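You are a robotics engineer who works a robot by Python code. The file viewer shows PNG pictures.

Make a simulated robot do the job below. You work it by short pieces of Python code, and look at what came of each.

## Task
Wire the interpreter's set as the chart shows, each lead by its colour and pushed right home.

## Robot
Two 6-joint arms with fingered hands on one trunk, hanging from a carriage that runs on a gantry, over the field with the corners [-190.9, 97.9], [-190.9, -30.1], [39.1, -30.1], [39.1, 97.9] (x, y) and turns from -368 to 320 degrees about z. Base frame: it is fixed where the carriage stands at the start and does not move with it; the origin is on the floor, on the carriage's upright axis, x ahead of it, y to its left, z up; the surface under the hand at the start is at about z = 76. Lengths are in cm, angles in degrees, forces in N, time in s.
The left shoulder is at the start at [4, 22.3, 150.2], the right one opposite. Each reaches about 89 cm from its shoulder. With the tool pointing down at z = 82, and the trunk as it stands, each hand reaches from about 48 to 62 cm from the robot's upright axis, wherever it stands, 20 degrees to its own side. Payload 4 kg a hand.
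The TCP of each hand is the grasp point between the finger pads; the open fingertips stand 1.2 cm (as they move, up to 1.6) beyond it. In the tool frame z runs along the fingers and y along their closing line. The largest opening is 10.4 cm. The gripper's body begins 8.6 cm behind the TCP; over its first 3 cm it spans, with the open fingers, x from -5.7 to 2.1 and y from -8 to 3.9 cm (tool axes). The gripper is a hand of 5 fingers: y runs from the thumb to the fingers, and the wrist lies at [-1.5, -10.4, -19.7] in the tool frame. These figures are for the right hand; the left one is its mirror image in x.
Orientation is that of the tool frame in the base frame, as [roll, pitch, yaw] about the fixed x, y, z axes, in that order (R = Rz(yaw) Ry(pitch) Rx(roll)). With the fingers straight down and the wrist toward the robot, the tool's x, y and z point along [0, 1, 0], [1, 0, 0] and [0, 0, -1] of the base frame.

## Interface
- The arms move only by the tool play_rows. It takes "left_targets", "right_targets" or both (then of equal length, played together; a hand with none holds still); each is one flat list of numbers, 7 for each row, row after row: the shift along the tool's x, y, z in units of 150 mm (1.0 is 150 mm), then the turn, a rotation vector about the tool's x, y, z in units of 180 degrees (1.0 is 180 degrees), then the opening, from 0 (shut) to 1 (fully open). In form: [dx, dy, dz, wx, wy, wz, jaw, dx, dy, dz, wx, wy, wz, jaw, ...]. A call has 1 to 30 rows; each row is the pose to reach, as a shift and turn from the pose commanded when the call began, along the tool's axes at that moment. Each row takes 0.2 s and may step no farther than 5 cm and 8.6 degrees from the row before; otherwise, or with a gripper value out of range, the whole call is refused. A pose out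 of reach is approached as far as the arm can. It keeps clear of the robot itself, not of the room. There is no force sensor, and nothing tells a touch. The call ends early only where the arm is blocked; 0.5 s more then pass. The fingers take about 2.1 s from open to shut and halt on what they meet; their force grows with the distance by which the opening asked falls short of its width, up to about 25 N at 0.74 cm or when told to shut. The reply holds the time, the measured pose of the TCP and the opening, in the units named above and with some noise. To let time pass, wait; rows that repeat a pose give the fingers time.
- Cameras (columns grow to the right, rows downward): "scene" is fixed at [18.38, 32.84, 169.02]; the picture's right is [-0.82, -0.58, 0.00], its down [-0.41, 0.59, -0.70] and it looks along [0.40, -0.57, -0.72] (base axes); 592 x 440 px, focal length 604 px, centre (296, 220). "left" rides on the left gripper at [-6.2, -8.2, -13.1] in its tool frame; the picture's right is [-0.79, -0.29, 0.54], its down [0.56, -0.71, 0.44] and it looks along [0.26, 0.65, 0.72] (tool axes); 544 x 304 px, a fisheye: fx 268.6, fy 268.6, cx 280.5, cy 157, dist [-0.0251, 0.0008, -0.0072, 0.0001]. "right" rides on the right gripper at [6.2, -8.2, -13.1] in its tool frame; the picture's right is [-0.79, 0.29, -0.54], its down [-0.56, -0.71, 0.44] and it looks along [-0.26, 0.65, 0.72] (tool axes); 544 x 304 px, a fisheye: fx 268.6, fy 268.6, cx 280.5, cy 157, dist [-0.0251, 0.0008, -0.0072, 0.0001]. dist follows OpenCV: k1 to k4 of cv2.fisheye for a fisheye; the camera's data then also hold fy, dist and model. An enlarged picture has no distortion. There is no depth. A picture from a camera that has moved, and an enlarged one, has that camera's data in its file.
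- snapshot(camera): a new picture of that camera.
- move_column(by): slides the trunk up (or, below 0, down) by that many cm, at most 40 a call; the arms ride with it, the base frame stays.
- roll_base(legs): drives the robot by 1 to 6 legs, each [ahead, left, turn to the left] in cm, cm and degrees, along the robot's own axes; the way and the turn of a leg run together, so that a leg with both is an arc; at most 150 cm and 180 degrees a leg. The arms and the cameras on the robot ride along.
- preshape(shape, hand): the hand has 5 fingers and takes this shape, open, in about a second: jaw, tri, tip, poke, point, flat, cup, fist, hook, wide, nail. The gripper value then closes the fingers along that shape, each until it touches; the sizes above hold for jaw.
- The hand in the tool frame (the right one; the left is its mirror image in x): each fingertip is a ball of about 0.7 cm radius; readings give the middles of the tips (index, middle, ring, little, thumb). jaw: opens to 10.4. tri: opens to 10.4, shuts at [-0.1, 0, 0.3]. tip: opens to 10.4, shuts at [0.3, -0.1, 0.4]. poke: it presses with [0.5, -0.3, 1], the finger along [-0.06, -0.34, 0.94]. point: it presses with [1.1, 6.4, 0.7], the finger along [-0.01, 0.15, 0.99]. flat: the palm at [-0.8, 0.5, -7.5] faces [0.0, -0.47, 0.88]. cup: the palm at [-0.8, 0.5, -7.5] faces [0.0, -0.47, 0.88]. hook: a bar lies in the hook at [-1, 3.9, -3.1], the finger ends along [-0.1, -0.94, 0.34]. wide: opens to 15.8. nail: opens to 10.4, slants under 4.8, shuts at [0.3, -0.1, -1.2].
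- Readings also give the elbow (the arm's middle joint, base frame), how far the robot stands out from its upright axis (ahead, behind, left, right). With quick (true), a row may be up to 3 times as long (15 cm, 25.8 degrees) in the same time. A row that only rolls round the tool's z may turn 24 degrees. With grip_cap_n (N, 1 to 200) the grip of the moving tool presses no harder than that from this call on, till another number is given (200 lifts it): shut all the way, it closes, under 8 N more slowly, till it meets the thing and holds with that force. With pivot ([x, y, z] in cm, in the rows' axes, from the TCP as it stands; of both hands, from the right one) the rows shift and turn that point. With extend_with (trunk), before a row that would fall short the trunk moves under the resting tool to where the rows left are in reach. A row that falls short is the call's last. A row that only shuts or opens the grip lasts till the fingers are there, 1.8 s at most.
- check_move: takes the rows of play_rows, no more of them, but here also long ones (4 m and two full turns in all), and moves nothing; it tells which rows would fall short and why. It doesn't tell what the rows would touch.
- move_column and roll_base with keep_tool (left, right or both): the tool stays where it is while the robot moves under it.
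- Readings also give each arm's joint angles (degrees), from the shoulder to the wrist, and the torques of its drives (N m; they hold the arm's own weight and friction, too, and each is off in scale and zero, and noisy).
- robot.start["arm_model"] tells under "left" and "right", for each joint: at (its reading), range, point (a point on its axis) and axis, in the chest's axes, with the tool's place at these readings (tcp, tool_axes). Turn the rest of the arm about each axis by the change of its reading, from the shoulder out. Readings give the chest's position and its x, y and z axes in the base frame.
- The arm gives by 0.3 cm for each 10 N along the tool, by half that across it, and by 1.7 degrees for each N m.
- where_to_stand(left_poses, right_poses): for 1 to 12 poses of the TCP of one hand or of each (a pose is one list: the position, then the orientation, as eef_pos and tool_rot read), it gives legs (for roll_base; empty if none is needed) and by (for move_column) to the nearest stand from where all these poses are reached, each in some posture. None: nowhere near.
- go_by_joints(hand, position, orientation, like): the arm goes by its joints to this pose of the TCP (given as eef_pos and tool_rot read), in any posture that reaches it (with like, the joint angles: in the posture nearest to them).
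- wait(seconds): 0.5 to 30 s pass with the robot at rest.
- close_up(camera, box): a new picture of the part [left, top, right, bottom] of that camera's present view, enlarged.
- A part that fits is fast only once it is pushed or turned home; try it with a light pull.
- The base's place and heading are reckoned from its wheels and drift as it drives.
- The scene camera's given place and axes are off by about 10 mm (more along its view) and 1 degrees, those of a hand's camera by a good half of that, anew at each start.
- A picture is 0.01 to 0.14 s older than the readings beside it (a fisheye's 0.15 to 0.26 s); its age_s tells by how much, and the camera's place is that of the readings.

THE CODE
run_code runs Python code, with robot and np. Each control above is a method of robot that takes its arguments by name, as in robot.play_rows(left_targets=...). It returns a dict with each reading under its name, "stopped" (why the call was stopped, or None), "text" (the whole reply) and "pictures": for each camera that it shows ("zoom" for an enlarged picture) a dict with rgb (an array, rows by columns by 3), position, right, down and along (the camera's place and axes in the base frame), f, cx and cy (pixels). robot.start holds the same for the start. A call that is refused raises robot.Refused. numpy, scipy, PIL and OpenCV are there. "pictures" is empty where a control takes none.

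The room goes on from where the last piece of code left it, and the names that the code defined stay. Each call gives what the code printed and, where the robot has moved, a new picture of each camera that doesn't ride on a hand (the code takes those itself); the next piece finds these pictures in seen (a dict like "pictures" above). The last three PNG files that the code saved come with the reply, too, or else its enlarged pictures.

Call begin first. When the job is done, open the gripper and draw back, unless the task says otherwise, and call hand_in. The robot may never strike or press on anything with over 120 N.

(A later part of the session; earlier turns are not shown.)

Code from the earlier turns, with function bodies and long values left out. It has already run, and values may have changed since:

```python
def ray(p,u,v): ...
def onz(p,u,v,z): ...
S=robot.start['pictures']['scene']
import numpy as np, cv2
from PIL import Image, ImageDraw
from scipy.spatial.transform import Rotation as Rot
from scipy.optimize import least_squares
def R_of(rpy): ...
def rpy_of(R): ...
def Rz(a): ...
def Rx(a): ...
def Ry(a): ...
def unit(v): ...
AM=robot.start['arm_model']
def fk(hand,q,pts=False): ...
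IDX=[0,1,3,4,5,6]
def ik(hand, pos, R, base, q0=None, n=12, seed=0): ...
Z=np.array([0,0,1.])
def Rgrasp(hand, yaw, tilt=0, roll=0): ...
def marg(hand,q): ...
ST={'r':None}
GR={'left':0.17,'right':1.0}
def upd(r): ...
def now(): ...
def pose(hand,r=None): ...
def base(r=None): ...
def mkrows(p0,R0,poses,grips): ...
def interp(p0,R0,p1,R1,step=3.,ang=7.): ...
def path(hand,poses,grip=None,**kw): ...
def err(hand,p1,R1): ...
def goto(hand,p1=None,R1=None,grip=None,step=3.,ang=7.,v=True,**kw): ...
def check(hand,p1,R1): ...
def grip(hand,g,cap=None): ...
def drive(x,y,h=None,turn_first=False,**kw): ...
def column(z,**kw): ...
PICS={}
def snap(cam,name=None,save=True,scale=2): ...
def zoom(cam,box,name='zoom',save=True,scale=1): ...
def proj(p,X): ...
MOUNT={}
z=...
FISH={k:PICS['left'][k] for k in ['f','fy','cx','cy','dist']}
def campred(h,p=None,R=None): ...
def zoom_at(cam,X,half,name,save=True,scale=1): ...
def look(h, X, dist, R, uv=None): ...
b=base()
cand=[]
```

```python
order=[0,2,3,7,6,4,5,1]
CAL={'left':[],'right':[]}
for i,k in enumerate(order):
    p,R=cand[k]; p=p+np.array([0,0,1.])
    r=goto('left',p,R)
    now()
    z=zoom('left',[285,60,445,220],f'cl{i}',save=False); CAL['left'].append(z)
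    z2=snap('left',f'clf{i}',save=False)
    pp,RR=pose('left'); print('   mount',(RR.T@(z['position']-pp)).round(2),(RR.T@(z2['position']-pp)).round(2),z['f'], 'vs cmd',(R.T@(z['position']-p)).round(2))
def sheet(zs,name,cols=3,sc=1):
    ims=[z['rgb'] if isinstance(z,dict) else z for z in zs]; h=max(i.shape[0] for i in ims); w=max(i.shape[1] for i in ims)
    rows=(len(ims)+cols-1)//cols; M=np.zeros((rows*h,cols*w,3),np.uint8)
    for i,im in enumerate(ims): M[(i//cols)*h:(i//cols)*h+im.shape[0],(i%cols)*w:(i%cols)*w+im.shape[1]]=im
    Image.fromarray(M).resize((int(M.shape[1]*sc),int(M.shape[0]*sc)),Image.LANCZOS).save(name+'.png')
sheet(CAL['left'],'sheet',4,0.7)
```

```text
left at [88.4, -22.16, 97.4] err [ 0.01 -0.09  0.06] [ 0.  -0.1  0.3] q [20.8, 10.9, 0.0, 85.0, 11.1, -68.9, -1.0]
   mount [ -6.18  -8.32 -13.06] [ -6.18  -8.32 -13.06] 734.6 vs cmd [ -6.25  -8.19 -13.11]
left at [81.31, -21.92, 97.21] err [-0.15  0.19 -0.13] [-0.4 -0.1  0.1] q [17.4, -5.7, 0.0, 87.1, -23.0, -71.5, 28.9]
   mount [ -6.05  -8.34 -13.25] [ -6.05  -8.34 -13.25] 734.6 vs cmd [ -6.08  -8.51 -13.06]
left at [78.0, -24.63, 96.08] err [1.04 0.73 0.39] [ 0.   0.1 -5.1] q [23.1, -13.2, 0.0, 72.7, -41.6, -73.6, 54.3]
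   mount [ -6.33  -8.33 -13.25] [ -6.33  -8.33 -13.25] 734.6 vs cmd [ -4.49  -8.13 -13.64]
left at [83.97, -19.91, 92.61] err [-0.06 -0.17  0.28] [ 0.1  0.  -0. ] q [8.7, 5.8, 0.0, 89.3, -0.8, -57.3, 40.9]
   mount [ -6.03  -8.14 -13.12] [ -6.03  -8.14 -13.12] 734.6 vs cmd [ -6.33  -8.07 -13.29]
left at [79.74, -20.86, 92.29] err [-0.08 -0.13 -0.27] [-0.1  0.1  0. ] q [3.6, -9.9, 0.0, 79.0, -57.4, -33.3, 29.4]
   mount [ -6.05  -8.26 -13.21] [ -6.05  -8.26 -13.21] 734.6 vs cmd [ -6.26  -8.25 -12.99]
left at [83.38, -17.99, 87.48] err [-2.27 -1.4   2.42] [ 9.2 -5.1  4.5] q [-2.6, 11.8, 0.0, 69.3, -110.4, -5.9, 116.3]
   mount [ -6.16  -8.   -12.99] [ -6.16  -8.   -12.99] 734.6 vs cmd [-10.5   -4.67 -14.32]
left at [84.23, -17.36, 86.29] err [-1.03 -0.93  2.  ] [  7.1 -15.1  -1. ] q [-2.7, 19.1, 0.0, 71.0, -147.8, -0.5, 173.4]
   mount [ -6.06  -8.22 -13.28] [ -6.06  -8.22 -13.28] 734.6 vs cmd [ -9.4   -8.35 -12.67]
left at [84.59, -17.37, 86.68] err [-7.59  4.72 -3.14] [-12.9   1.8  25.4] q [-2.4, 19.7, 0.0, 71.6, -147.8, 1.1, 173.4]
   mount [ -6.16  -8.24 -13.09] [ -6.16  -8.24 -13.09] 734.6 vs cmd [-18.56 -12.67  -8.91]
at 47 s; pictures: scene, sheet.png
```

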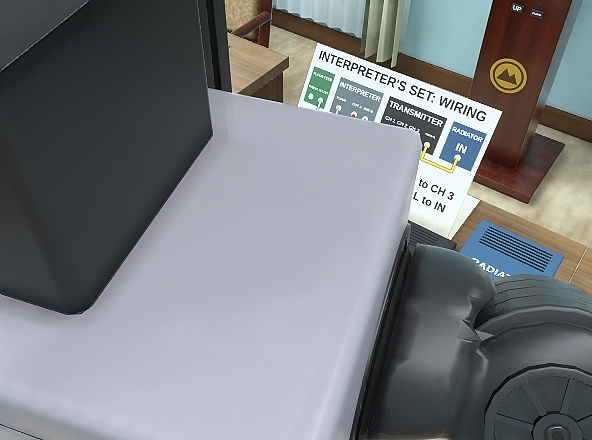

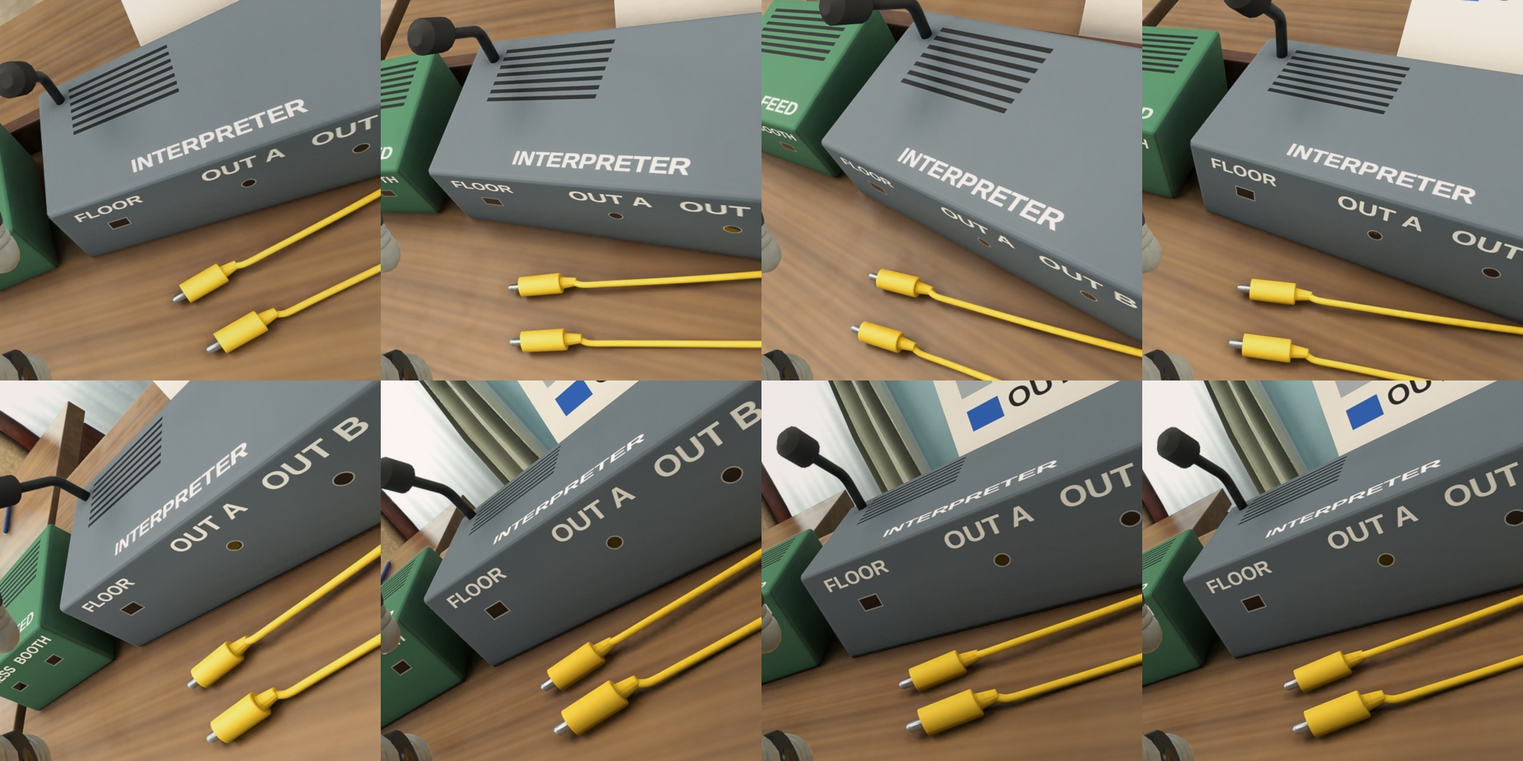

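```python
print(ST['r']['text'])
column(154)
R=Rz(20)@R_of([180,0,0])
try:
    r=upd(robot.go_by_joints(hand='left',position=[88,-18,106],orientation=list(rpy_of(R)),like=[20,10,0,80,10,-68,0]))
    print(r['text'])
except Exception as e: print(e)
```

```text
clock: 47.2
left_eef_pos: [84.6, -17.39, 86.69]
left_tool_rot: [147.9, 4.5, 25.0]
left_finger_gap: 3.05
left_shape: tri
left_fingertips: [[-0.81, 2.21, 0.39], [1.03, 2.22, 0.35], [2.63, -0.65, -5.51], [4.24, -1.01, -6.13], [0.02, -2.4, 0.32]]
left_joint angles: [-2.4, 19.7, 0.0, 71.6, -147.8, 1.1, 173.4]
left_joint torques: [9.94, 5.28, 1.71, 5.61, 0.62, -1.02, -0.11]
left_elbow: [71.51, 29.42, 109.56]
right_eef_pos: [9.8, -21.71, 101.23]
right_tool_rot: [179.9, 0.0, 17.3]
right_finger_gap: 3.09
right_shape: tri
right_fingertips: [[0.75, 2.33, 0.41], [-1.05, 2.31, 0.39], [-2.64, -0.71, -5.57], [-4.13, -1.01, -6.22], [0.05, -2.39, 0.39]]
right_joint angles: [-39.3, 64.5, 0.0, 129.2, 17.1, -46.5, 51.9]
right_joint torques: [3.23, 7.64, -0.51, 5.23, -0.77, 0.44, 0.02]
right_elbow: [-14.43, 11.91, 128.73]
trunk travel left (down, up): [-59.4, 20.6]
robot x, y, heading: [37.46, 24.66, -72.8]
stands out: [57.7, 10.7, 42.8, 61.5]
chest position: [37.54, 24.6, 142.04]
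chest axes: [[0.2956, -0.9553, 0.0], [0.9553, 0.2956, 0.0], [0.0, 0.0, 1.0]]
base (37.46, 24.66, -72.8, 154.02)
clock: 53.1
left_eef_pos: [87.97, -18.13, 106.11]
left_tool_rot: [179.9, -0.2, 19.8]
left_finger_gap: 3.05
left_shape: tri
left_fingertips: [[-0.81, 2.21, 0.39], [1.03, 2.22, 0.35], [2.63, -0.65, -5.51], [4.24, -1.01, -6.13], [0.02, -2.4, 0.32]]
left_joint angles: [12.7, 12.1, 0.0, 89.7, 10.2, -65.4, 2.6]
left_joint torques: [16.26, 4.45, 1.7, 6.02, -0.6, 0.53, -0.16]
left_elbow: [69.72, 19.68, 121.92]
right_eef_pos: [9.85, -21.63, 113.23]
right_tool_rot: [179.9, 0.0, 17.3]
right_finger_gap: 3.09
right_shape: tri
right_fingertips: [[0.75, 2.33, 0.41], [-1.05, 2.31, 0.39], [-2.64, -0.71, -5.57], [-4.13, -1.01, -6.22], [0.05, -2.39, 0.39]]
right_joint angles: [-39.7, 65.1, 0.0, 129.3, 16.8, -46.2, 52.7]
right_joint torques: [2.72, 7.78, -0.43, 5.26, -0.76, 0.41, 0.03]
right_elbow: [-14.36, 11.73, 140.88]
trunk travel left (down, up): [-71.3, 8.7]
robot x, y, heading: [37.46, 24.66, -72.8]
stands out: [61.6, 10.6, 41.8, 61.6]
chest position: [37.63, 24.63, 154.03]
chest axes: [[0.2956, -0.9553, 0.0001], [0.9553, 0.2956, 0.0], [0.0, 0.0001, 1.0]]
at 53 s; pictures: scene
```

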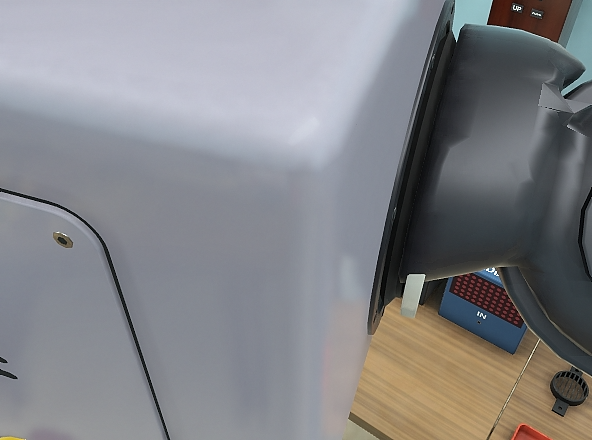

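```python
def tri(obs,v=True):
    A=np.zeros((3,3));bb=np.zeros(3)
    for p,u,w in obs:
        o,d=ray(p,u,w); M=np.eye(3)-np.outer(d,d); A+=M; bb+=M@o
    X=np.linalg.solve(A,bb)
    if v: print(X.round(2),'res px',[ (proj(p,X)[0]-[u,w]).round(1).tolist() for p,u,w in obs])
    return X
C=CAL['left']
def sh(i,u,v): return (C[i],u/.7-544*(i%4),v/.7-544*(i//4))
A_=tri([sh(0,249,183),sh(1,616,216),sh(2,984,243),sh(3,1375,235),sh(4,235,545),sh(5,615,542),sh(6,1002,560)])
F_=tri([sh(0,119,224),sh(1,492,202),sh(2,878,188),sh(3,1245,194),sh(4,132,609),sh(5,497,610),sh(6,871,602)])
B_=tri([sh(0,361,148),sh(1,733,229),sh(2,1088,296),sh(3,1491,273),sh(4,344,479),sh(5,731,474),sh(6,1130,519)])
T_=tri([sh(0,133,172),sh(1,512,164),sh(3,1286,155),sh(2,898,158)])
def rectify(p,o,ex,ey,W,H,res):
    gx,gy=np.meshgrid(np.arange(int(W/res)),np.arange(int(H/res)))
    X=np.array(o)+gx[...,None]*res*np.array(ex)+gy[...,None]*res*np.array(ey)
    uv=proj(p,X.reshape(-1,3)).reshape(gx.shape+(2,)).astype(np.float32)
    return cv2.remap(p['rgb'],uv[...,0],uv[...,1],cv2.INTER_CUBIC)
yf=A_[1]
sheet([rectify(z,[96,yf,85],[-1,0,0],[0,0,-1],28,10,0.04) for z in C],'s1',2)
sheet([rectify(z,[96,-52,T_[2]],[-1,0,0],[0,1,0],28,18,0.06) for z in C],'s2',3)
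```

```text
[ 79.82 -35.37  80.41] res px [[-7.9, -1.7], [4.0, 0.3], [7.0, 5.7], [11.6, 3.9], [-9.3, 1.5], [-7.5, 4.6], [-1.8, 3.4]]
[ 88.22 -35.75  80.4 ] res px [[-6.0, -2.7], [3.2, -0.0], [3.1, 4.4], [9.4, 1.9], [-7.0, 0.3], [-4.9, 3.7], [-0.7, 3.3]]
[ 73.91 -35.08  80.41] res px [[-9.0, -1.0], [4.9, 1.3], [10.5, 8.6], [14.3, 4.3], [-12.6, 1.3], [-9.1, 7.2], [-4.7, 4.4]]
[ 85.84 -36.71  83.99] res px [[-9.3, -0.6], [-0.6, -0.0], [7.5, -0.1], [-0.0, 6.7]]
at 53 s; pictures: s1.png, s2.png
```

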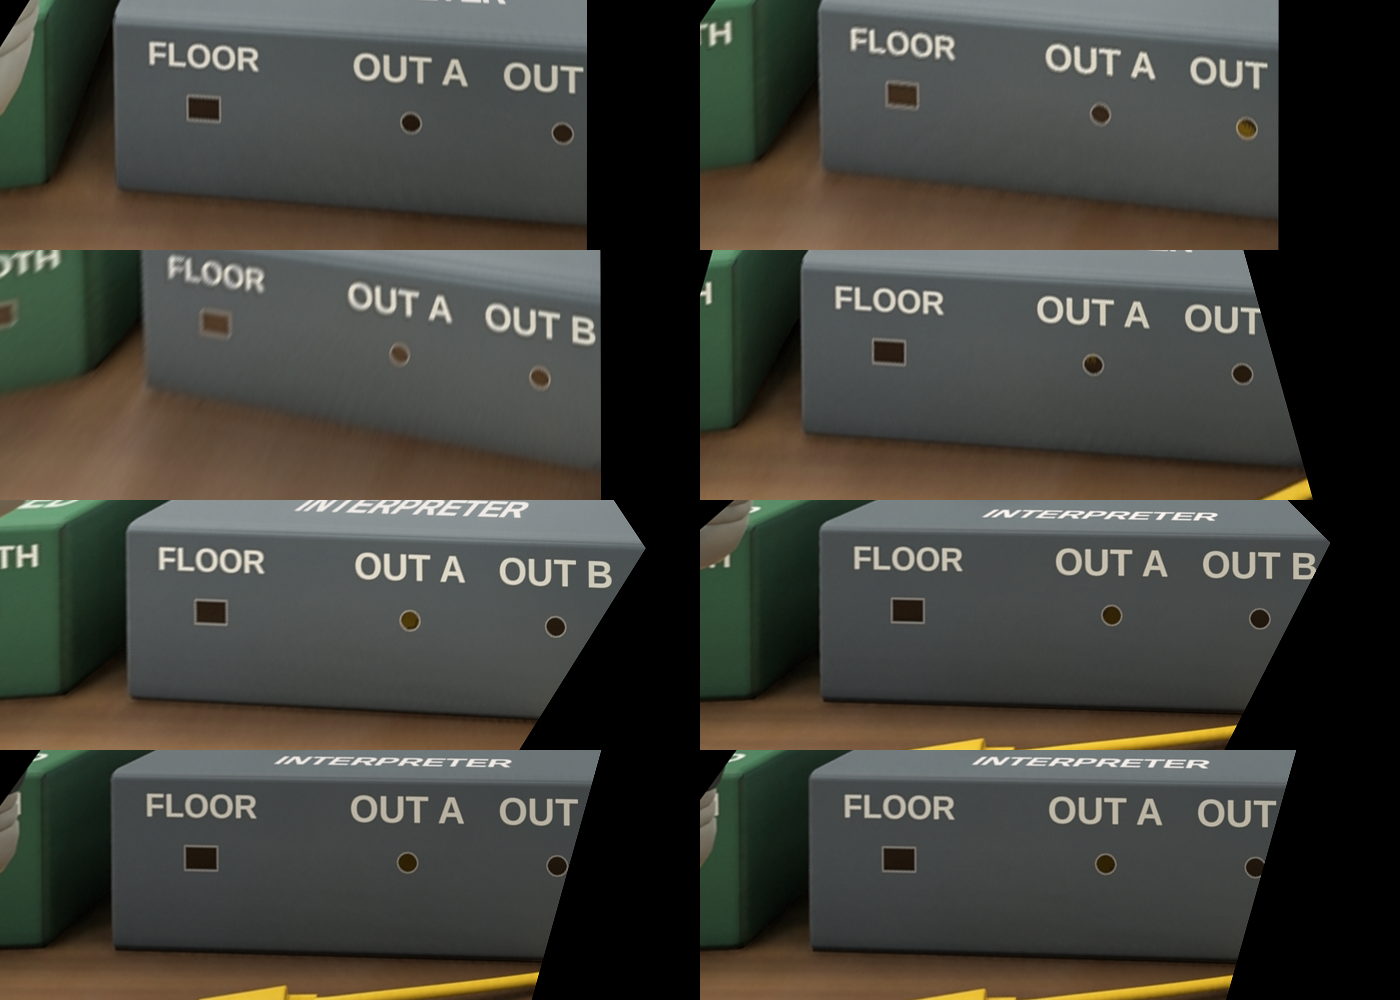

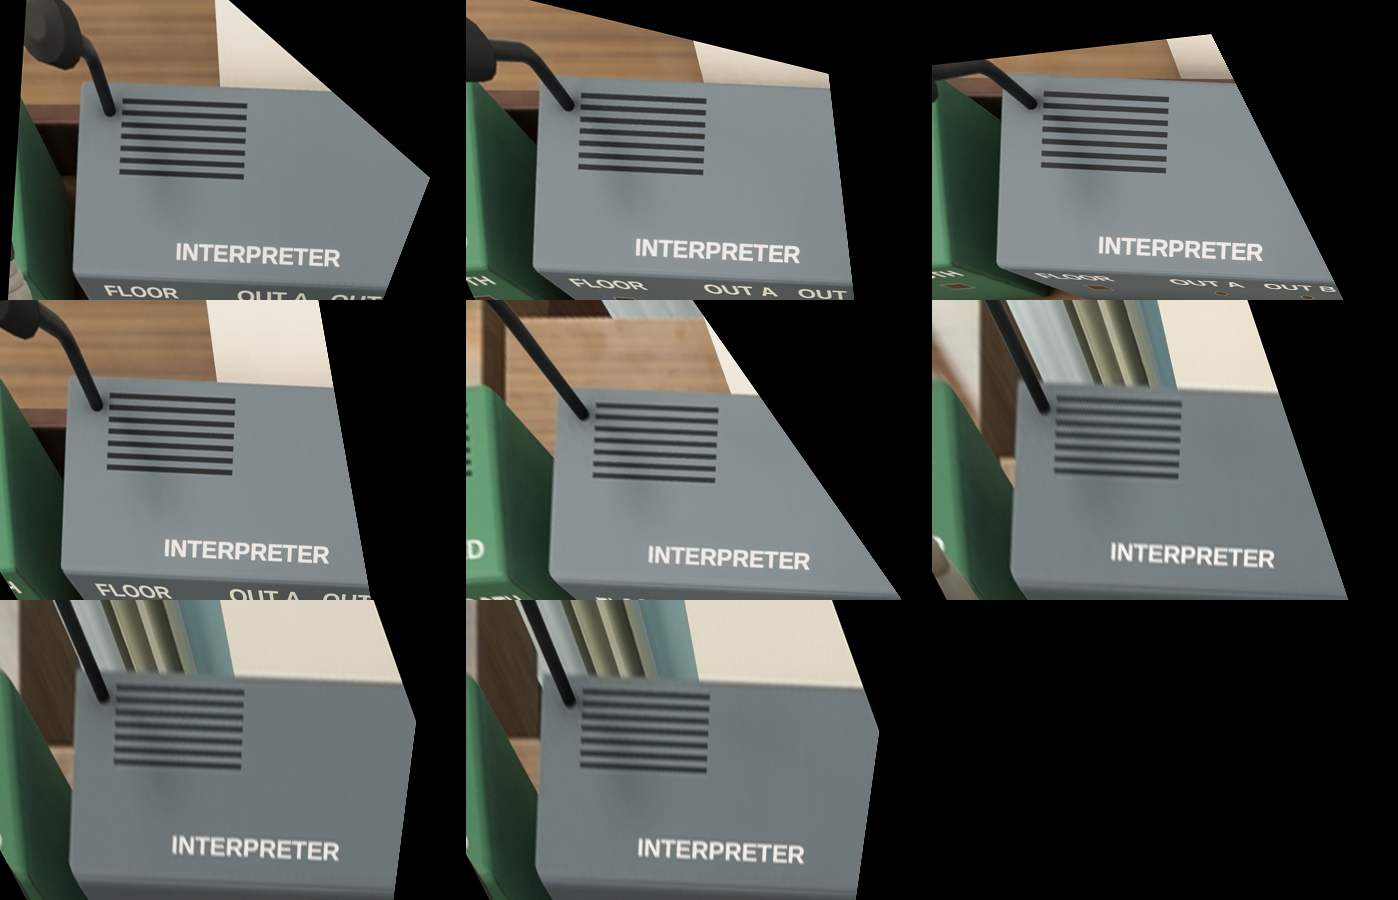

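```python
from scipy.sparse import lil_matrix
DM={'left':np.zeros(6),'right':np.zeros(6),'scene':np.zeros(6)}
def adj(p,d):
    C=np.c_[p['right'],p['down'],p['along']]; U,_,Vt=np.linalg.svd(C); C=U@Vt
    q=dict(p); q['position']=np.array(p['position'])+C@d[:3]; C=C@Rot.from_rotvec(np.radians(d[3:])).as_matrix()
    q['right'],q['down'],q['along']=C.T; return q
def cal(p): return adj(p,DM[p['cam']])
def gray(im): return cv2.cvtColor(im,cv2.COLOR_RGB2GRAY).astype(np.float32)
def patch(p,X,ex,ey,hw,hh,res):
    nx,ny=int(round(hw/res)),int(round(hh/res))
    gx,gy=np.meshgrid(np.arange(-nx,nx+1),np.arange(-ny,ny+1))
    P=np.array(X)+gx[...,None]*res*np.array(ex)+gy[...,None]*res*np.array(ey)
    uv=proj(p,P.reshape(-1,3)).reshape(gx.shape+(2,)).astype(np.float32)
    H,W=p['rgb'].shape[:2]
    ok=(uv[...,0]>=0)&(uv[...,0]<W-1)&(uv[...,1]>=0)&(uv[...,1]<H-1)&((P-p['position'])@p['along']>1)
    if 'g' not in p: p['g']=gray(p['rgb'])
    return cv2.remap(p['g'],uv[...,0],uv[...,1],cv2.INTER_CUBIC),ok
def match(p,L,search=0.8,thr=0.8):
    # L: X,ex,ey,T,res
    T=L['T']; res=L['res']; ny,nx=T.shape[0]//2,T.shape[1]//2; m=int(search/res)
    n=np.cross(L['ey'],L['ex']); v=unit(p['position']-L['X'])
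    if v@n<0.15: return None
    I,ok=patch(p,L['X'],L['ex'],L['ey'],(nx+m)*res,(ny+m)*res,res)
    if not ok.any(): return None
    cc=cv2.matchTemplate(cv2.GaussianBlur(I,(0,0),1.),cv2.GaussianBlur(T,(0,0),1.),cv2.TM_CCOEFF_NORMED)
    j,i=np.unravel_index(np.argmax(cc),cc.shape)
    if cc[j,i]<thr or min(i,j)==0 or max(i,j)==2*m: return None
    if not ok[j:j+2*ny+1,i:i+2*nx+1].all(): return None
    sx=0.5*(cc[j,i-1]-cc[j,i+1])/(cc[j,i-1]-2*cc[j,i]+cc[j,i+1]); sy=0.5*(cc[j-1,i]-cc[j+1,i])/(cc[j-1,i]-2*cc[j,i]+cc[j+1,i])
    Xo=L['X']+(i+sx-m)*res*L['ex']+(j+sy-m)*res*L['ey']
    return proj(p,Xo)[0],cc[j,i]
def mkL(p,X,ex,ey,hw,hh,res=0.03,name=''):
    T,ok=patch(p,X,ex,ey,hw,hh,res)
    return dict(X=np.array(X,float),ex=np.array(ex,float),ey=np.array(ey,float),T=T,res=res,name=name) if ok.all() else None
def onplane(p,u,v,X0,n):
    o,d=ray(p,u,v); return o+d*((np.array(X0)-o)@n)/(d@n)
ex=unit(B_-F_); ex[2]=0; ex=unit(ex); nf=np.cross(-Z,ex); print(ex,nf)
LM=[]
def addF(i,u,v,hw,hh,name):  # from s1 tile coords
    X=np.array([96-u*.04,yf,85-v*.04]); uv=proj(C[i],X)[0]; X=onplane(C[i],*uv,A_,nf)
    L=mkL(C[i],X,ex,-Z,hw,hh,name=name); L['ref']=i; LM.append(L)
def addT(i,u,v,hw,hh,name):
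    X=np.array([96-u*.06,-52+v*.06,T_[2]]); L=mkL(C[i],X,ex,nf,hw,hh,name=name); L['ref']=i; LM.append(L)
addF(4,211,112,1.,.9,'floor');addF(4,410,120,.7,.7,'outA');addF(4,555,126,.7,.7,'outB')
addF(4,178,60,1.1,.7,'FL');addF(4,243,62,1.1,.7,'OR');addF(4,380,68,1.2,.7,'OU');addF(4,445,70,1.1,.7,'TA');addF(4,530,73,1.4,.7,'OU2')
addT(0,195,252,1.5,.9,'INT');addT(0,255,255,1.5,.9,'RPR');addT(0,320,258,1.5,.9,'TER')
addT(0,123,103,.5,.9,'g1');addT(0,246,108,.9,.9,'g2');addT(0,121,169,.9,1.1,'g3');addT(0,243,175,.9,1.1,'g4')
def BA(pics,LM,obs,cams,dv=None,sp=0.07,sr=0.08,spx=0.5):
    nv=len(pics); npt=len(LM); nc=len(cams)
    x0=np.r_[np.concatenate([DM[c] for c in cams]),np.zeros(6*nv) if dv is None else dv.ravel(),np.concatenate([L['X'] for L in LM])]
    by=[[o for o in obs if o[0]==i] for i in range(nv)]
    def un(x): return x[:6*nc].reshape(nc,6),x[6*nc:6*nc+6*nv].reshape(nv,6),x[6*nc+6*nv:].reshape(npt,3)
    def f(x):
        dm,d,X=un(x); out=[]
        for i,p in enumerate(pics):
            if not by[i]: continue
            q=adj(adj(p,dm[cams.index(p['cam'])]),d[i])
            out.append(((proj(q,X[[o[1] for o in by[i]]])-np.array([o[2] for o in by[i]]))/spx).ravel())
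        return np.r_[np.concatenate(out),(d/np.array([sp]*3+[sr]*3)).ravel(),(dm/np.array([.5]*3+[.6]*3)).ravel()]
    s=least_squares(f,x0,loss='soft_l1',f_scale=2.)
    dm,d,X=un(s.x); cov=np.linalg.inv(s.jac.T@s.jac)
    print('rms px',np.sqrt(np.mean(s.fun[:2*len(obs)]**2))*spx,'n',len(obs)); print('mount',dm.round(3),'+-',np.sqrt(np.diag(cov))[:6*nc].round(3))
    return dm,d,X
dv=np.zeros((8,6))
for it in range(3):
    cur=[adj(cal(p),dv[i]) for i,p in enumerate(C)]
    obs=[]
    for i,p in enumerate(cur):
        for k,L in enumerate(LM):
            m=match(p,L,[1.3,.3,.2][it] if not L['name'].startswith('g') else [.0001+.6,.3,.2][it],0.8)
            if m is not None and not(it==0 and L['name'].startswith('g') and i!=L['ref']): obs.append((i,k,m[0]))
    cnt=np.bincount([o[1] for o in obs],minlength=len(LM))
    use=[k for k in range(len(LM)) if cnt[k]>=3]
    ob=[(i,use.index(k),uv) for i,k,uv in obs if k in use]
    dm,dv,X=BA(C,[LM[k] for k in use],ob,['left'],dv); DM['left']=dm[0]
    cur2=[adj(cal(p),dv[i]) for i,p in enumerate(C)]
    ztop=np.mean([X[use.index(k)][2] for k in (8,9,10)])
    ex=X[2]-X[0]; ex[2]=0; ex=unit(ex); nf=np.cross(-Z,ex)
    for k,L in enumerate(LM):
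        Xn=X[use.index(k)] if k in use else onz(cur2[L['ref']],*proj(cur[L['ref']],L['X'])[0],ztop)
        N=mkL(cur2[L['ref']],Xn,ex,-Z if k<8 else nf,L['T'].shape[1]//2*L['res'],L['T'].shape[0]//2*L['res'],name=L['name']); L.update(N)
print(dv.round(3))
for L in LM: print(L['name'],L['X'].round(2))
```

```text
[-0.99891509  0.04656869  0.        ] [ 0.04656869  0.99891509 -0.        ]
rms px 0.05206458107780878 n 85
mount [[-0.11   0.641 -0.142 -0.385 -0.221  0.18 ]] +- [0.214 0.163 0.451 0.279 0.243 0.294]
rms px 0.04655495718248703 n 117
mount [[-0.072  0.612 -0.159 -0.42  -0.302  0.271]] +- [0.172 0.126 0.45  0.185 0.127 0.164]
rms px 0.04659585506583298 n 117
mount [[-0.072  0.612 -0.157 -0.419 -0.302  0.271]] +- [0.172 0.126 0.45  0.185 0.128 0.164]
[[-0.038 -0.065  0.026  0.031 -0.03  -0.023]
 [ 0.038 -0.036  0.03  -0.005  0.031 -0.012]
 [-0.053  0.044  0.025  0.009 -0.034  0.054]
 [ 0.035 -0.002 -0.102  0.016  0.045 -0.012]
 [ 0.027  0.016  0.012 -0.017 -0.006 -0.007]
 [-0.056  0.066 -0.067 -0.051 -0.024 -0.009]
 [ 0.006  0.016  0.044 -0.011 -0.01   0.023]
 [ 0.036 -0.028  0.006  0.019  0.023 -0.007]]
floor [ 88.49 -34.99  79.99]
outA [ 80.06 -34.61  80.  ]
outB [ 74.13 -34.35  79.99]
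FL [ 89.94 -35.08  82.05]
OR [ 87.12 -34.96  82.06]
OU [ 81.31 -34.7   82.01]
TA [ 78.61 -34.58  82.02]
OU2 [ 75.14 -34.43  82.02]
INT [ 84.84 -36.47  83.47]
RPR [ 81.19 -36.28  83.46]
TER [ 77.24 -36.1   83.46]
g1 [ 89.22 -45.48  83.47]
g2 [ 81.76 -45.16  83.46]
g3 [ 89.35 -41.5   83.47]
g4 [ 81.93 -41.12  83.46]
at 53 s; pictures: none, as the robot has not moved
```

```python
def _rod(a,t):
    K=np.array([[0,-a[2],a[1]],[a[2],0,-a[0]],[-a[1],a[0],0]]); return np.eye(3)+np.sin(t)*K+(1-np.cos(t))*K@K
_M={h:([np.array(AM[h]['point'][i]) for i in IDX],[unit(AM[h]['axis'][i]) for i in IDX],np.array(AM[h]['at'])[IDX],np.array(AM[h]['tcp']),np.array(AM[h]['tool_axes']).T,np.array(AM[h]['range'])[IDX]) for h in ['left','right']}
def fkJ(h,x):
    P,A,at,tcp,RT,rg=_M[h]; R=np.eye(3);t=np.zeros(3);ps=[];ax=[]
    for i in range(6):
        ps.append(R@P[i]+t);ax.append(R@A[i]); Ri=_rod(A[i],np.radians(x[i]-at[i])); t=t+R@(P[i]-Ri@P[i]);R=R@Ri
    T=R@tcp+t; ps=np.array(ps);ax=np.array(ax)
    return T,R@RT,np.r_[np.cross(ax,T-ps).T,20*ax.T],ps
def ikn(h,pos,R,b,x0):
    Rb=Rz(b[2]); pc=Rb.T@(np.array(pos,float)-np.array([b[0],b[1],b[3]])); Rc=Rb.T@R
    x=np.array(x0,float); rg=_M[h][5]
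    for it in range(30):
        T,RT,J,ps=fkJ(h,x); e=np.r_[pc-T,20*Rot.from_matrix(Rc@RT.T).as_rotvec()]
        if np.linalg.norm(e)<0.02: return x
        dx=np.degrees(J.T@np.linalg.solve(J@J.T+1.*np.eye(6),e)); dx*=min(1,25/np.abs(dx).max()); x=np.clip(x+dx,rg[:,0],rg[:,1])
    return None
def qnow(h): return np.array(ST['r'][h+'_joint angles'])[IDX]
def okq(x,j2=-11): return x is not None and x[1]>j2 and 12<x[2]<140 and abs(x[3])<158 and 14<abs(x[4])<111 and abs(x[5])<167 and x[0]>-62
def simpath(h,wps,b=None,x=None,start=None):
    b=b or base(); x=qnow(h) if x is None else x; p0,R0=start or pose(h); out=[]
    for p1,R1 in wps:
        p1=np.array(p1,float)
        for p,R in interp(p0,R0,p1,R1,4,10):
            x=ikn(h,p,R,b,x)
            if not okq(x): return False,x
        p0,R0=p1,R1
    return True,x
def go(h,p1=None,R1=None,force=False,**kw):
    p0,R0=pose(h); p1=p0 if p1 is None else np.array(p1,float); R1=R0 if R1 is None else R1
    ok,x=simpath(h,[(p1,R1)])
    if not ok and not force: raise RuntimeError(f'path not ok {x}')
    r=goto(h,p1,R1,**kw); e,a=err(h,p1,R1)
    if np.linalg.norm(e)>0.7 or np.linalg.norm(a)>1.5: raise RuntimeError(f'fell short {e} {a}')
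    return r
b=base()[:3]+(140,)
def mkview(h,X,dist,yaw,pitch,roll,uv=None):
    R=Rz(yaw)@R_of([180,0,0])@Rx(-roll)@Ry(pitch); return look(h,X,dist,R,uv),R
VL=[mkview('left',[97,-35,80],36,25,0,12),mkview('left',[97,-35,80],27,10,0,12),mkview('left',[94,-35,80],48,0,0,10),mkview('left',[80,-35,80],50,0,0,0),mkview('left',[75,-35,80],27,0,0,8),mkview('left',[62,-34,80],40,-15,0,10),mkview('left',[62,-34,80],32,5,-10,10)]
VR=[mkview('right',[29,-33,80],38,0,0,12),mkview('right',[42,-33,80],38,15,0,12),mkview('right',[42,-33,80],28,0,0,12),mkview('right',[35,-33,80],36,-30,0,10),mkview('right',[50,-33,80],48,30,0,10),mkview('right',[35,-33,80],36,50,-20,10),mkview('right',[30,-33,80],36,-30,20,10)]
for h,V in [('left',VL),('right',VR)]:
    for p,R in V:
        x=ikn(h,p,R,b,[10,10,80,0,-60,0]); print(h,p.round(1),None if x is None else x.round(),okq(x))
```

```text
left [ 97.1 -17.9  93.4] [ 11.  22.  84.  16. -47.   8.] True
left [102.3 -25.   87.2] [ 46.  22.  24.  56. -34. -55.] True
left [101.7 -11.6 102.5] [  7.  51.  93.  65. -54. -19.] True
left [ 87.8 -14.7 107.9] [ 16.  30. 113.  38. -88.  -3.] True
left [ 82.  -26.6  87.8] [ 21.   5.  72.  22. -51. -25.] True
left [ 73.8 -18.8  96.8] [  7.   5. 108.  28. -74. -29.] True
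left [ 70.3 -21.3  89.7] [  5.  -5.  96.  16. -57. -14.] True
right [ 21.7 -16.   94.8] [-29. -14. 129. -21. -50.  11.] False
right [ 30.5 -18.5  94.8] None False
right [ 35.  -23.2  87.9] None False
right [ 36.3 -16.3  94. ] None False
right [ 31.6 -16.5 102.5] None False
right [ 22.5 -24.1  95.4] [-17.   9. 125.  15. -57. -33.] True
right [ 26.5 -14.3  90.5] None False
at 53 s; pictures: none, as the robot has not moved
```

```python
column(140)
STAND=0
for z in C: z['stand']=0
for i,(p,R) in enumerate(VL):
    try: go('left',p,R)
    except RuntimeError as e: print(i,e); continue
    now(); z=zoom('left',[285,60,445,220],f'cl{8+i}',save=False); z['stand']=0; C.append(z)
    if i in(3,4):
        z=zoom('left',[350,130,490,270],f'clx{8+i}',save=False); z['stand']=0; C.append(z)
go('left',[80,-12,104],Rz(0)@R_of([180,0,0]))
sheet(C[8:],'sheet',3,0.9)
b=(38,28,-95,140)
for p,R in VR:
    x=ikn('right',p,R,b,[10,10,80,0,-60,0]); print(p.round(1),None if x is None else x.round(),okq(x))
```

```text
base (37.46, 24.67, -72.8, 139.92)
left at [97.13, -17.87, 93.71] err [0.03 0.03 0.29] [-0.2  0.6 -0. ] q [11.4, 22.8, 0.0, 84.7, 17.1, -47.9, 7.9]
left at [102.07, -25.08, 86.69] err [-0.27 -0.08 -0.55] [0.1 0.  0.2] q [49.1, 22.0, 0.0, 17.8, 58.8, -32.5, -59.0]
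2 path not ok None
3 path not ok None
4 path not ok None
5 path not ok None
6 path not ok None
Traceback (most recent call last):
  File "code14", line 11, in <module>
    go('left',[80,-12,104],Rz(0)@R_of([180,0,0]))
    ~~^^^^^^^^^^^^^^^^^^^^^^^^^^^^^^^^^^^^^^^^^^^
  File "code13", line 33, in go
    if not ok and not force: raise RuntimeError(f'path not ok {x}')
                             ^^^^^^^^^^^^^^^^^^^^^^^^^^^^^^^^^^^^^^
RuntimeError: path not ok None
at 60 s; pictures: scene, 083_zoom.png, 086_zoom.png
```

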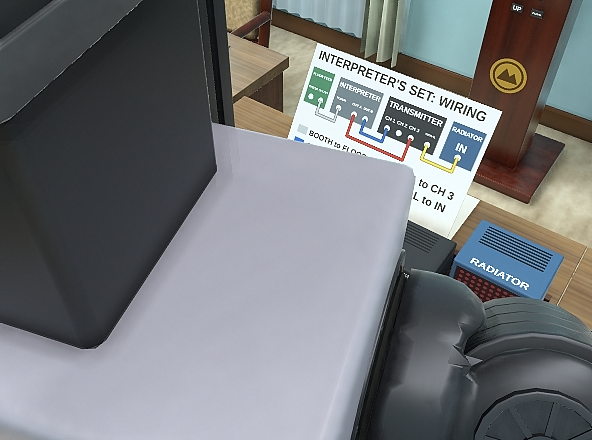

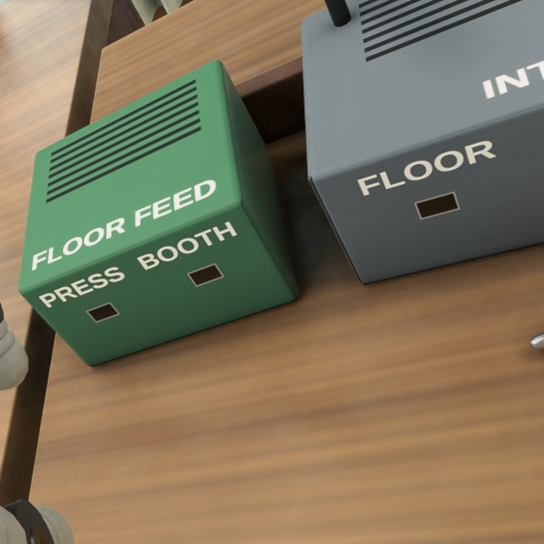

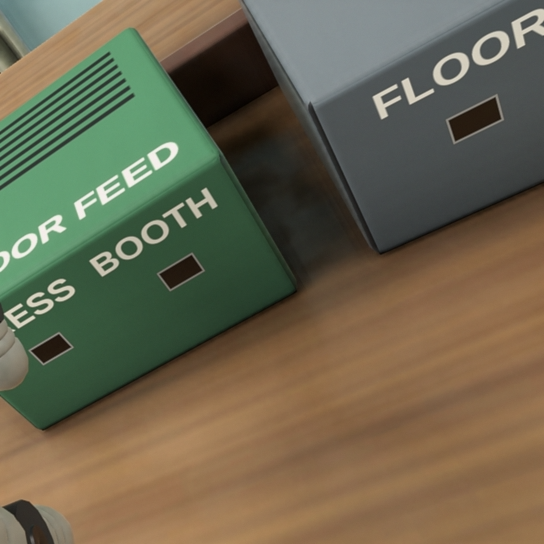

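```python
print(check('left',*VL[2]))
go('left',[97,-18,94],VL[0][1],force=True)
for i,(p,R) in enumerate(VL):
    if i<2: continue
    try: go('left',p,R)
    except RuntimeError as e: print(i,e); continue
    now(); z=zoom('left',[285,60,445,220],f'cl{8+i}',save=False); z['stand']=0; C.append(z)
    if i in(3,4):
        z=zoom('left',[350,130,490,270],f'clx{8+i}',save=False); z['stand']=0; C.append(z)
go('left',[80,-12,104],Rz(0)@R_of([180,0,0]))
sheet(C[8:],'sheet',3,0.9)
b=(38,28,-95,140)
for p,R in VR:
    x=ikn('right',p,R,b,[10,10,80,0,-60,0]); print(p.round(1),None if x is None else x.round(),okq(x))
```

```text
every row is in reach
left fingertips at the last pose, as now bent (base frame): [[101.2, -13.8, 102.6], [103.0, -13.9, 102.6], [104.6, -9.9, 107.9], [106.2, -9.5, 108.5], [102.0, -9.2, 101.9]]
left at [97.16, -17.87, 93.89] err [ 0.16  0.13 -0.11] [-0.1 -0.2  0.1] q [11.1, 22.5, 0.0, 85.3, 15.9, -47.9, 8.1]
left at [101.87, -11.61, 102.5] err [ 0.13 -0.01  0.01] [ 0.1 -0.  -0.3] q [7.1, 50.7, 0.0, 92.7, 64.8, -53.7, -18.9]
left at [87.88, -14.68, 108.07] err [0.07 0.05 0.22] [-0.2 -0.3  0.2] q [15.4, 29.9, 0.0, 113.4, 37.6, -88.0, -2.6]
left at [81.71, -26.73, 88.12] err [-0.29 -0.12  0.27] [ 0.   0.5 -0.3] q [21.1, 5.2, 0.0, 72.6, 22.3, -51.8, -24.5]
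left at [73.81, -18.71, 96.27] err [ 0.    0.04 -0.53] [ 0.  -0.2  0.4] q [6.0, 4.8, 0.0, 108.4, 27.6, -73.0, -28.7]
left at [70.43, -21.33, 90.04] err [ 0.17 -0.02  0.36] [ 0.1  0.2 -0.2] q [5.2, -4.4, 0.0, 96.3, 16.2, -58.0, -14.3]
left at [79.8, -12.22, 103.91] err [-0.2  -0.22 -0.09] [-0.1  0.  -0.1] q [6.3, 16.0, 0.0, 122.6, 24.0, -90.5, -5.2]
[ 21.7 -16.   94.8] None False
[ 30.5 -18.5  94.8] None False
[ 35.  -23.2  87.9] None False
[ 36.3 -16.3  94. ] None False
[ 31.6 -16.5 102.5] None False
[ 22.5 -24.1  95.4] [  6. -17. 105.  13. -70. -65.] False
[ 26.5 -14.3  90.5] None False
at 74 s; pictures: scene, sheet.png
```

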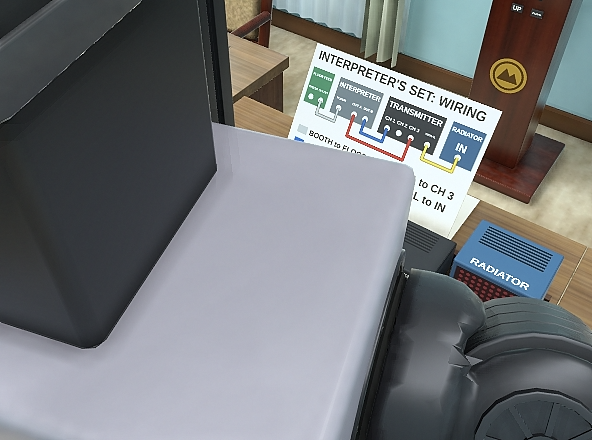

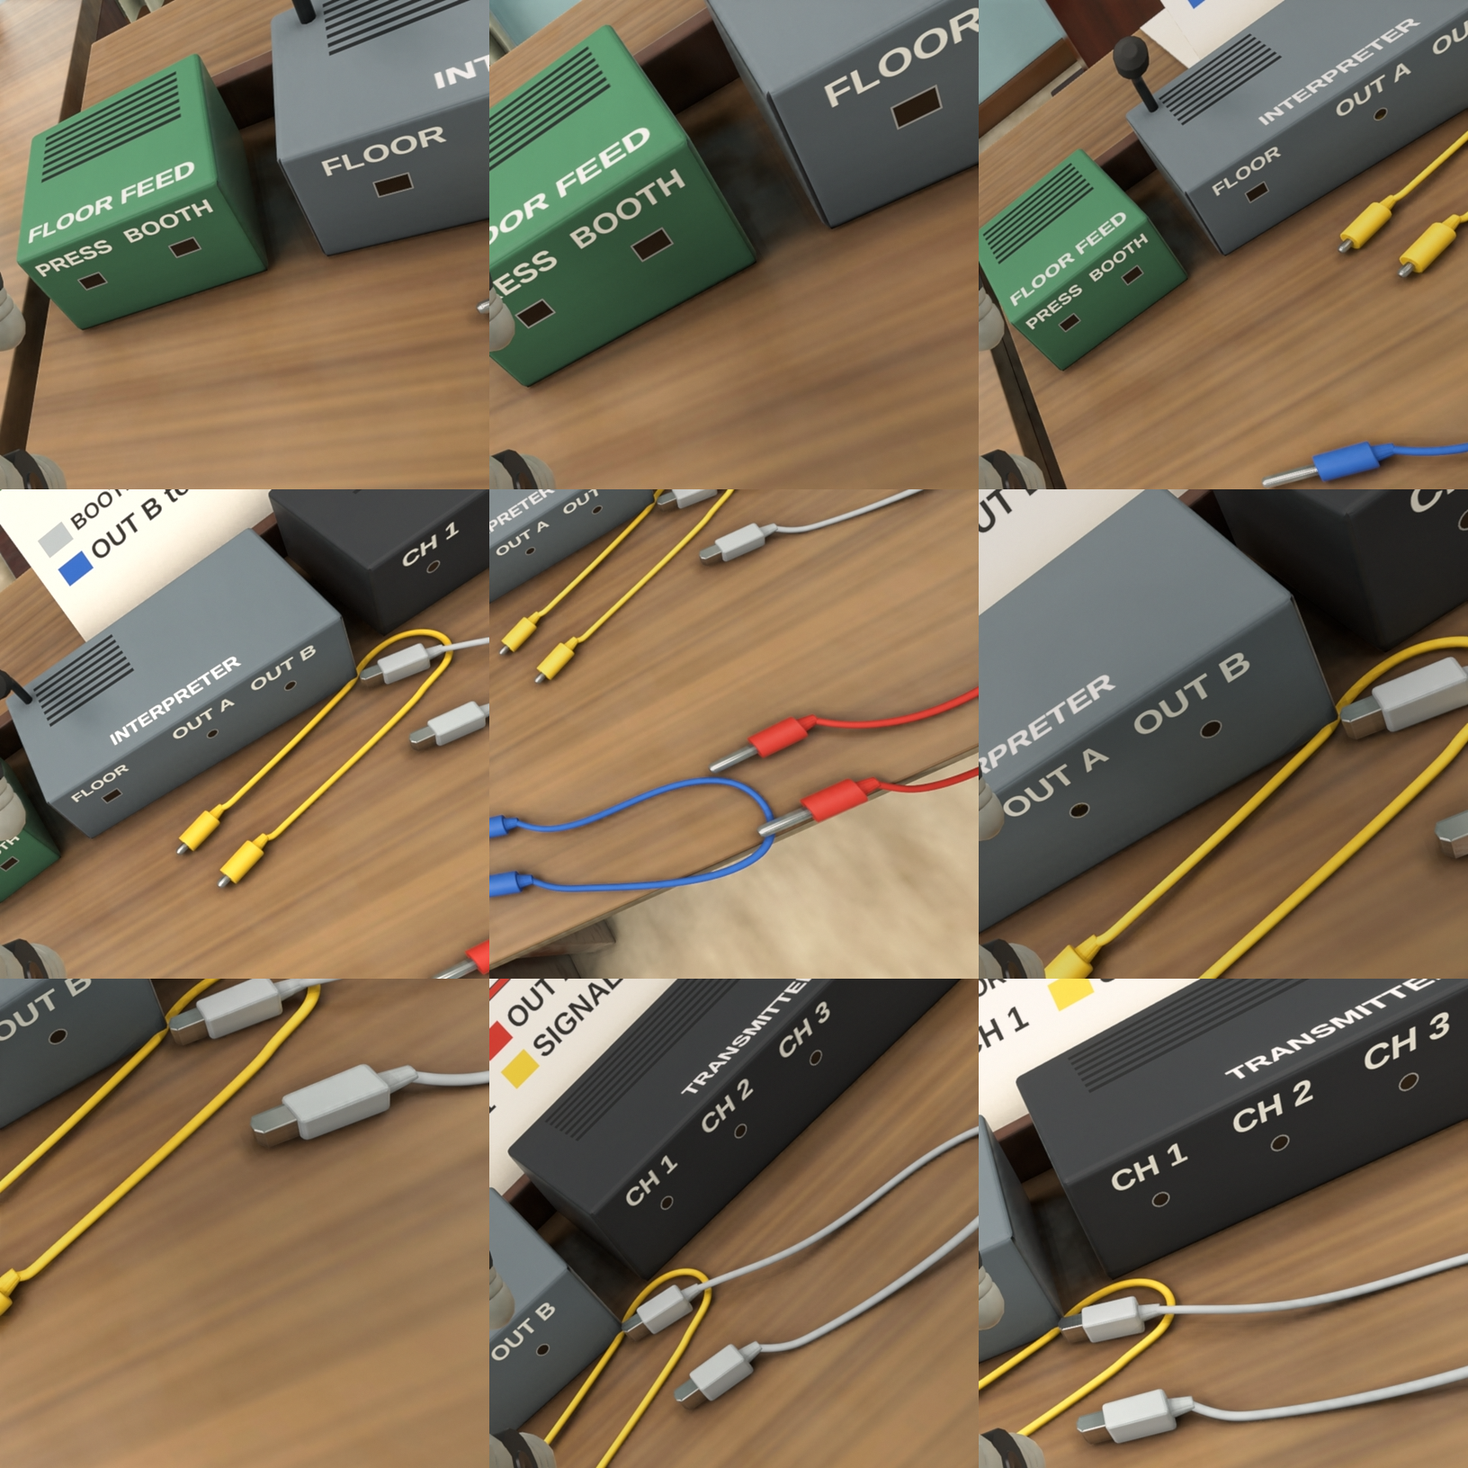

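```python
column(150)
drive(base()[0],base()[1],-48)
b=base()[:3]+(140,)
VR=[mkview('right',[29,-33,80],40,20,0,12),mkview('right',[42,-33,80],38,25,0,12),mkview('right',[42,-33,80],28,30,0,12),mkview('right',[35,-33,80],38,-15,0,10),mkview('right',[50,-33,80],48,40,0,10),mkview('right',[35,-33,80],36,60,-20,10),mkview('right',[30,-33,80],38,-20,20,10),mkview('right',[35,-33,80],52,0,0,0),mkview('right',[29,-33,80],30,10,-10,15)]
for p,R in VR:
    x=ikn('right',p,R,b,[10,10,80,0,-60,0]); print(p.round(1),None if x is None else x.round(),okq(x))
print(pose('right'))
```

```text
base (37.46, 24.66, -72.8, 149.99)
base (37.97, 24.19, -47.8, 149.99)
[ 15.8 -18.2  96.2] None False
[ 28.2 -20.7  94.8] [-52.  28. 129. -25. -40.  60.] True
[ 31.1 -28.   87.9] [-34.  25. 111.  -9. -32.  41.] True
[ 32.2 -15.2  95.4] None False
[ 29.  -19.9 102.5] None False
[ 21.1 -26.4  95.4] None False
[ 23.2 -13.6  91.9] [-60.   9. 122. -56. -40. 115.] True
[ 27.2 -11.5 109.5] None False
[ 22.1 -22.1  89.7] [-47.  20. 115. -46. -46.  75.] True
(array([ 31.92, -28.99, 109.16]), array([[ 7.41975841e-01,  6.70426619e-01, -8.21035813e-17],
       [ 6.70426619e-01, -7.41975841e-01,  9.08658339e-17],
       [ 6.16297582e-33, -1.22464680e-16, -1.00000000e+00]]))
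at 77 s; pictures: scene
```

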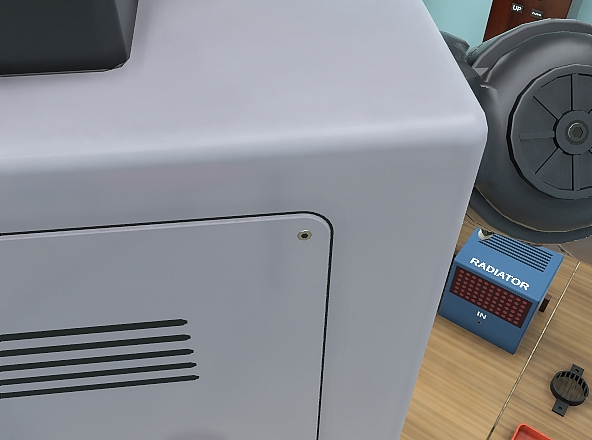

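```python
best=[]
for y in [35,42,50]:
  for hd in [-50,-58,-66]:
    for zc in [138,146]:
        b=(38,y,hd,zc); n=sum(okq(ikn('right',p,R,b,[10,10,80,0,-60,0])) for p,R in VR); best.append((n,b))
best.sort(key=lambda t:-t[0]); print(best[:6])
b=best[0][1]
drive(b[0],b[1],b[2]); column(b[3])
D=[]
for i,(p,R) in enumerate(VR):
    try: go('right',p,R)
    except RuntimeError as e: print(i,e); continue
    now(); z=zoom('right',[115,60,275,220],f'cr{i}',save=False); z['stand']=1; D.append(z)
sheet(D,'sheet',3,0.9)
```

```text
[(np.int64(9), (38, 42, -50, 146)), (np.int64(9), (38, 42, -58, 146)), (np.int64(9), (38, 42, -66, 146)), (np.int64(9), (38, 50, -50, 146)), (np.int64(9), (38, 50, -58, 138)), (np.int64(9), (38, 50, -58, 146))]
base (37.55, 42.52, -49.7, 150.15)
base (37.55, 42.54, -49.7, 145.9)
0 path not ok None
right at [28.33, -20.94, 94.48] err [ 0.14 -0.27 -0.32] [0.3 0.1 0.3] q [-19.5, 34.0, 0.0, 98.6, 5.4, -33.7, 36.6]
right at [31.08, -27.94, 88.14] err [-0.02  0.09  0.21] [-0.4 -0.1 -0.3] q [-0.3, 27.1, 0.0, 73.6, 23.4, -25.9, 6.0]
right at [32.06, -15.07, 95.5] err [-0.15  0.11  0.12] [ 0.2 -0.5  0.2] q [-11.7, 8.1, 0.0, 102.1, -33.4, -66.4, 65.8]
right at [29.01, -19.9, 102.5] err [-0.02  0.02 -0.  ] [-0.5  0.4  0. ] q [-28.5, 55.0, 0.0, 112.1, 21.4, -32.7, 35.6]
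right at [21.12, -26.28, 95.35] err [ 0.01  0.09 -0.08] [ 0.1 -0.2 -0.3] q [-22.4, 50.8, 0.0, 91.8, 44.2, -18.2, -18.3]
right at [23.15, -13.75, 92.21] err [-0.03 -0.11  0.36] [0.2 0.1 0.3] q [-32.4, 26.8, 0.0, 99.8, -31.3, -40.5, 105.7]
right at [27.0, -11.67, 109.41] err [-0.2  -0.18 -0.12] [-0.1 -0.2  0.2] q [-32.0, 55.7, 0.0, 137.2, 8.1, -81.8, 80.3]
right at [22.03, -22.25, 89.35] err [-0.03 -0.16 -0.37] [ 0.1  0.1 -0.1] q [-16.8, 26.7, 0.0, 82.5, -29.7, -34.4, 64.7]
at 99 s; pictures: scene, sheet.png
```

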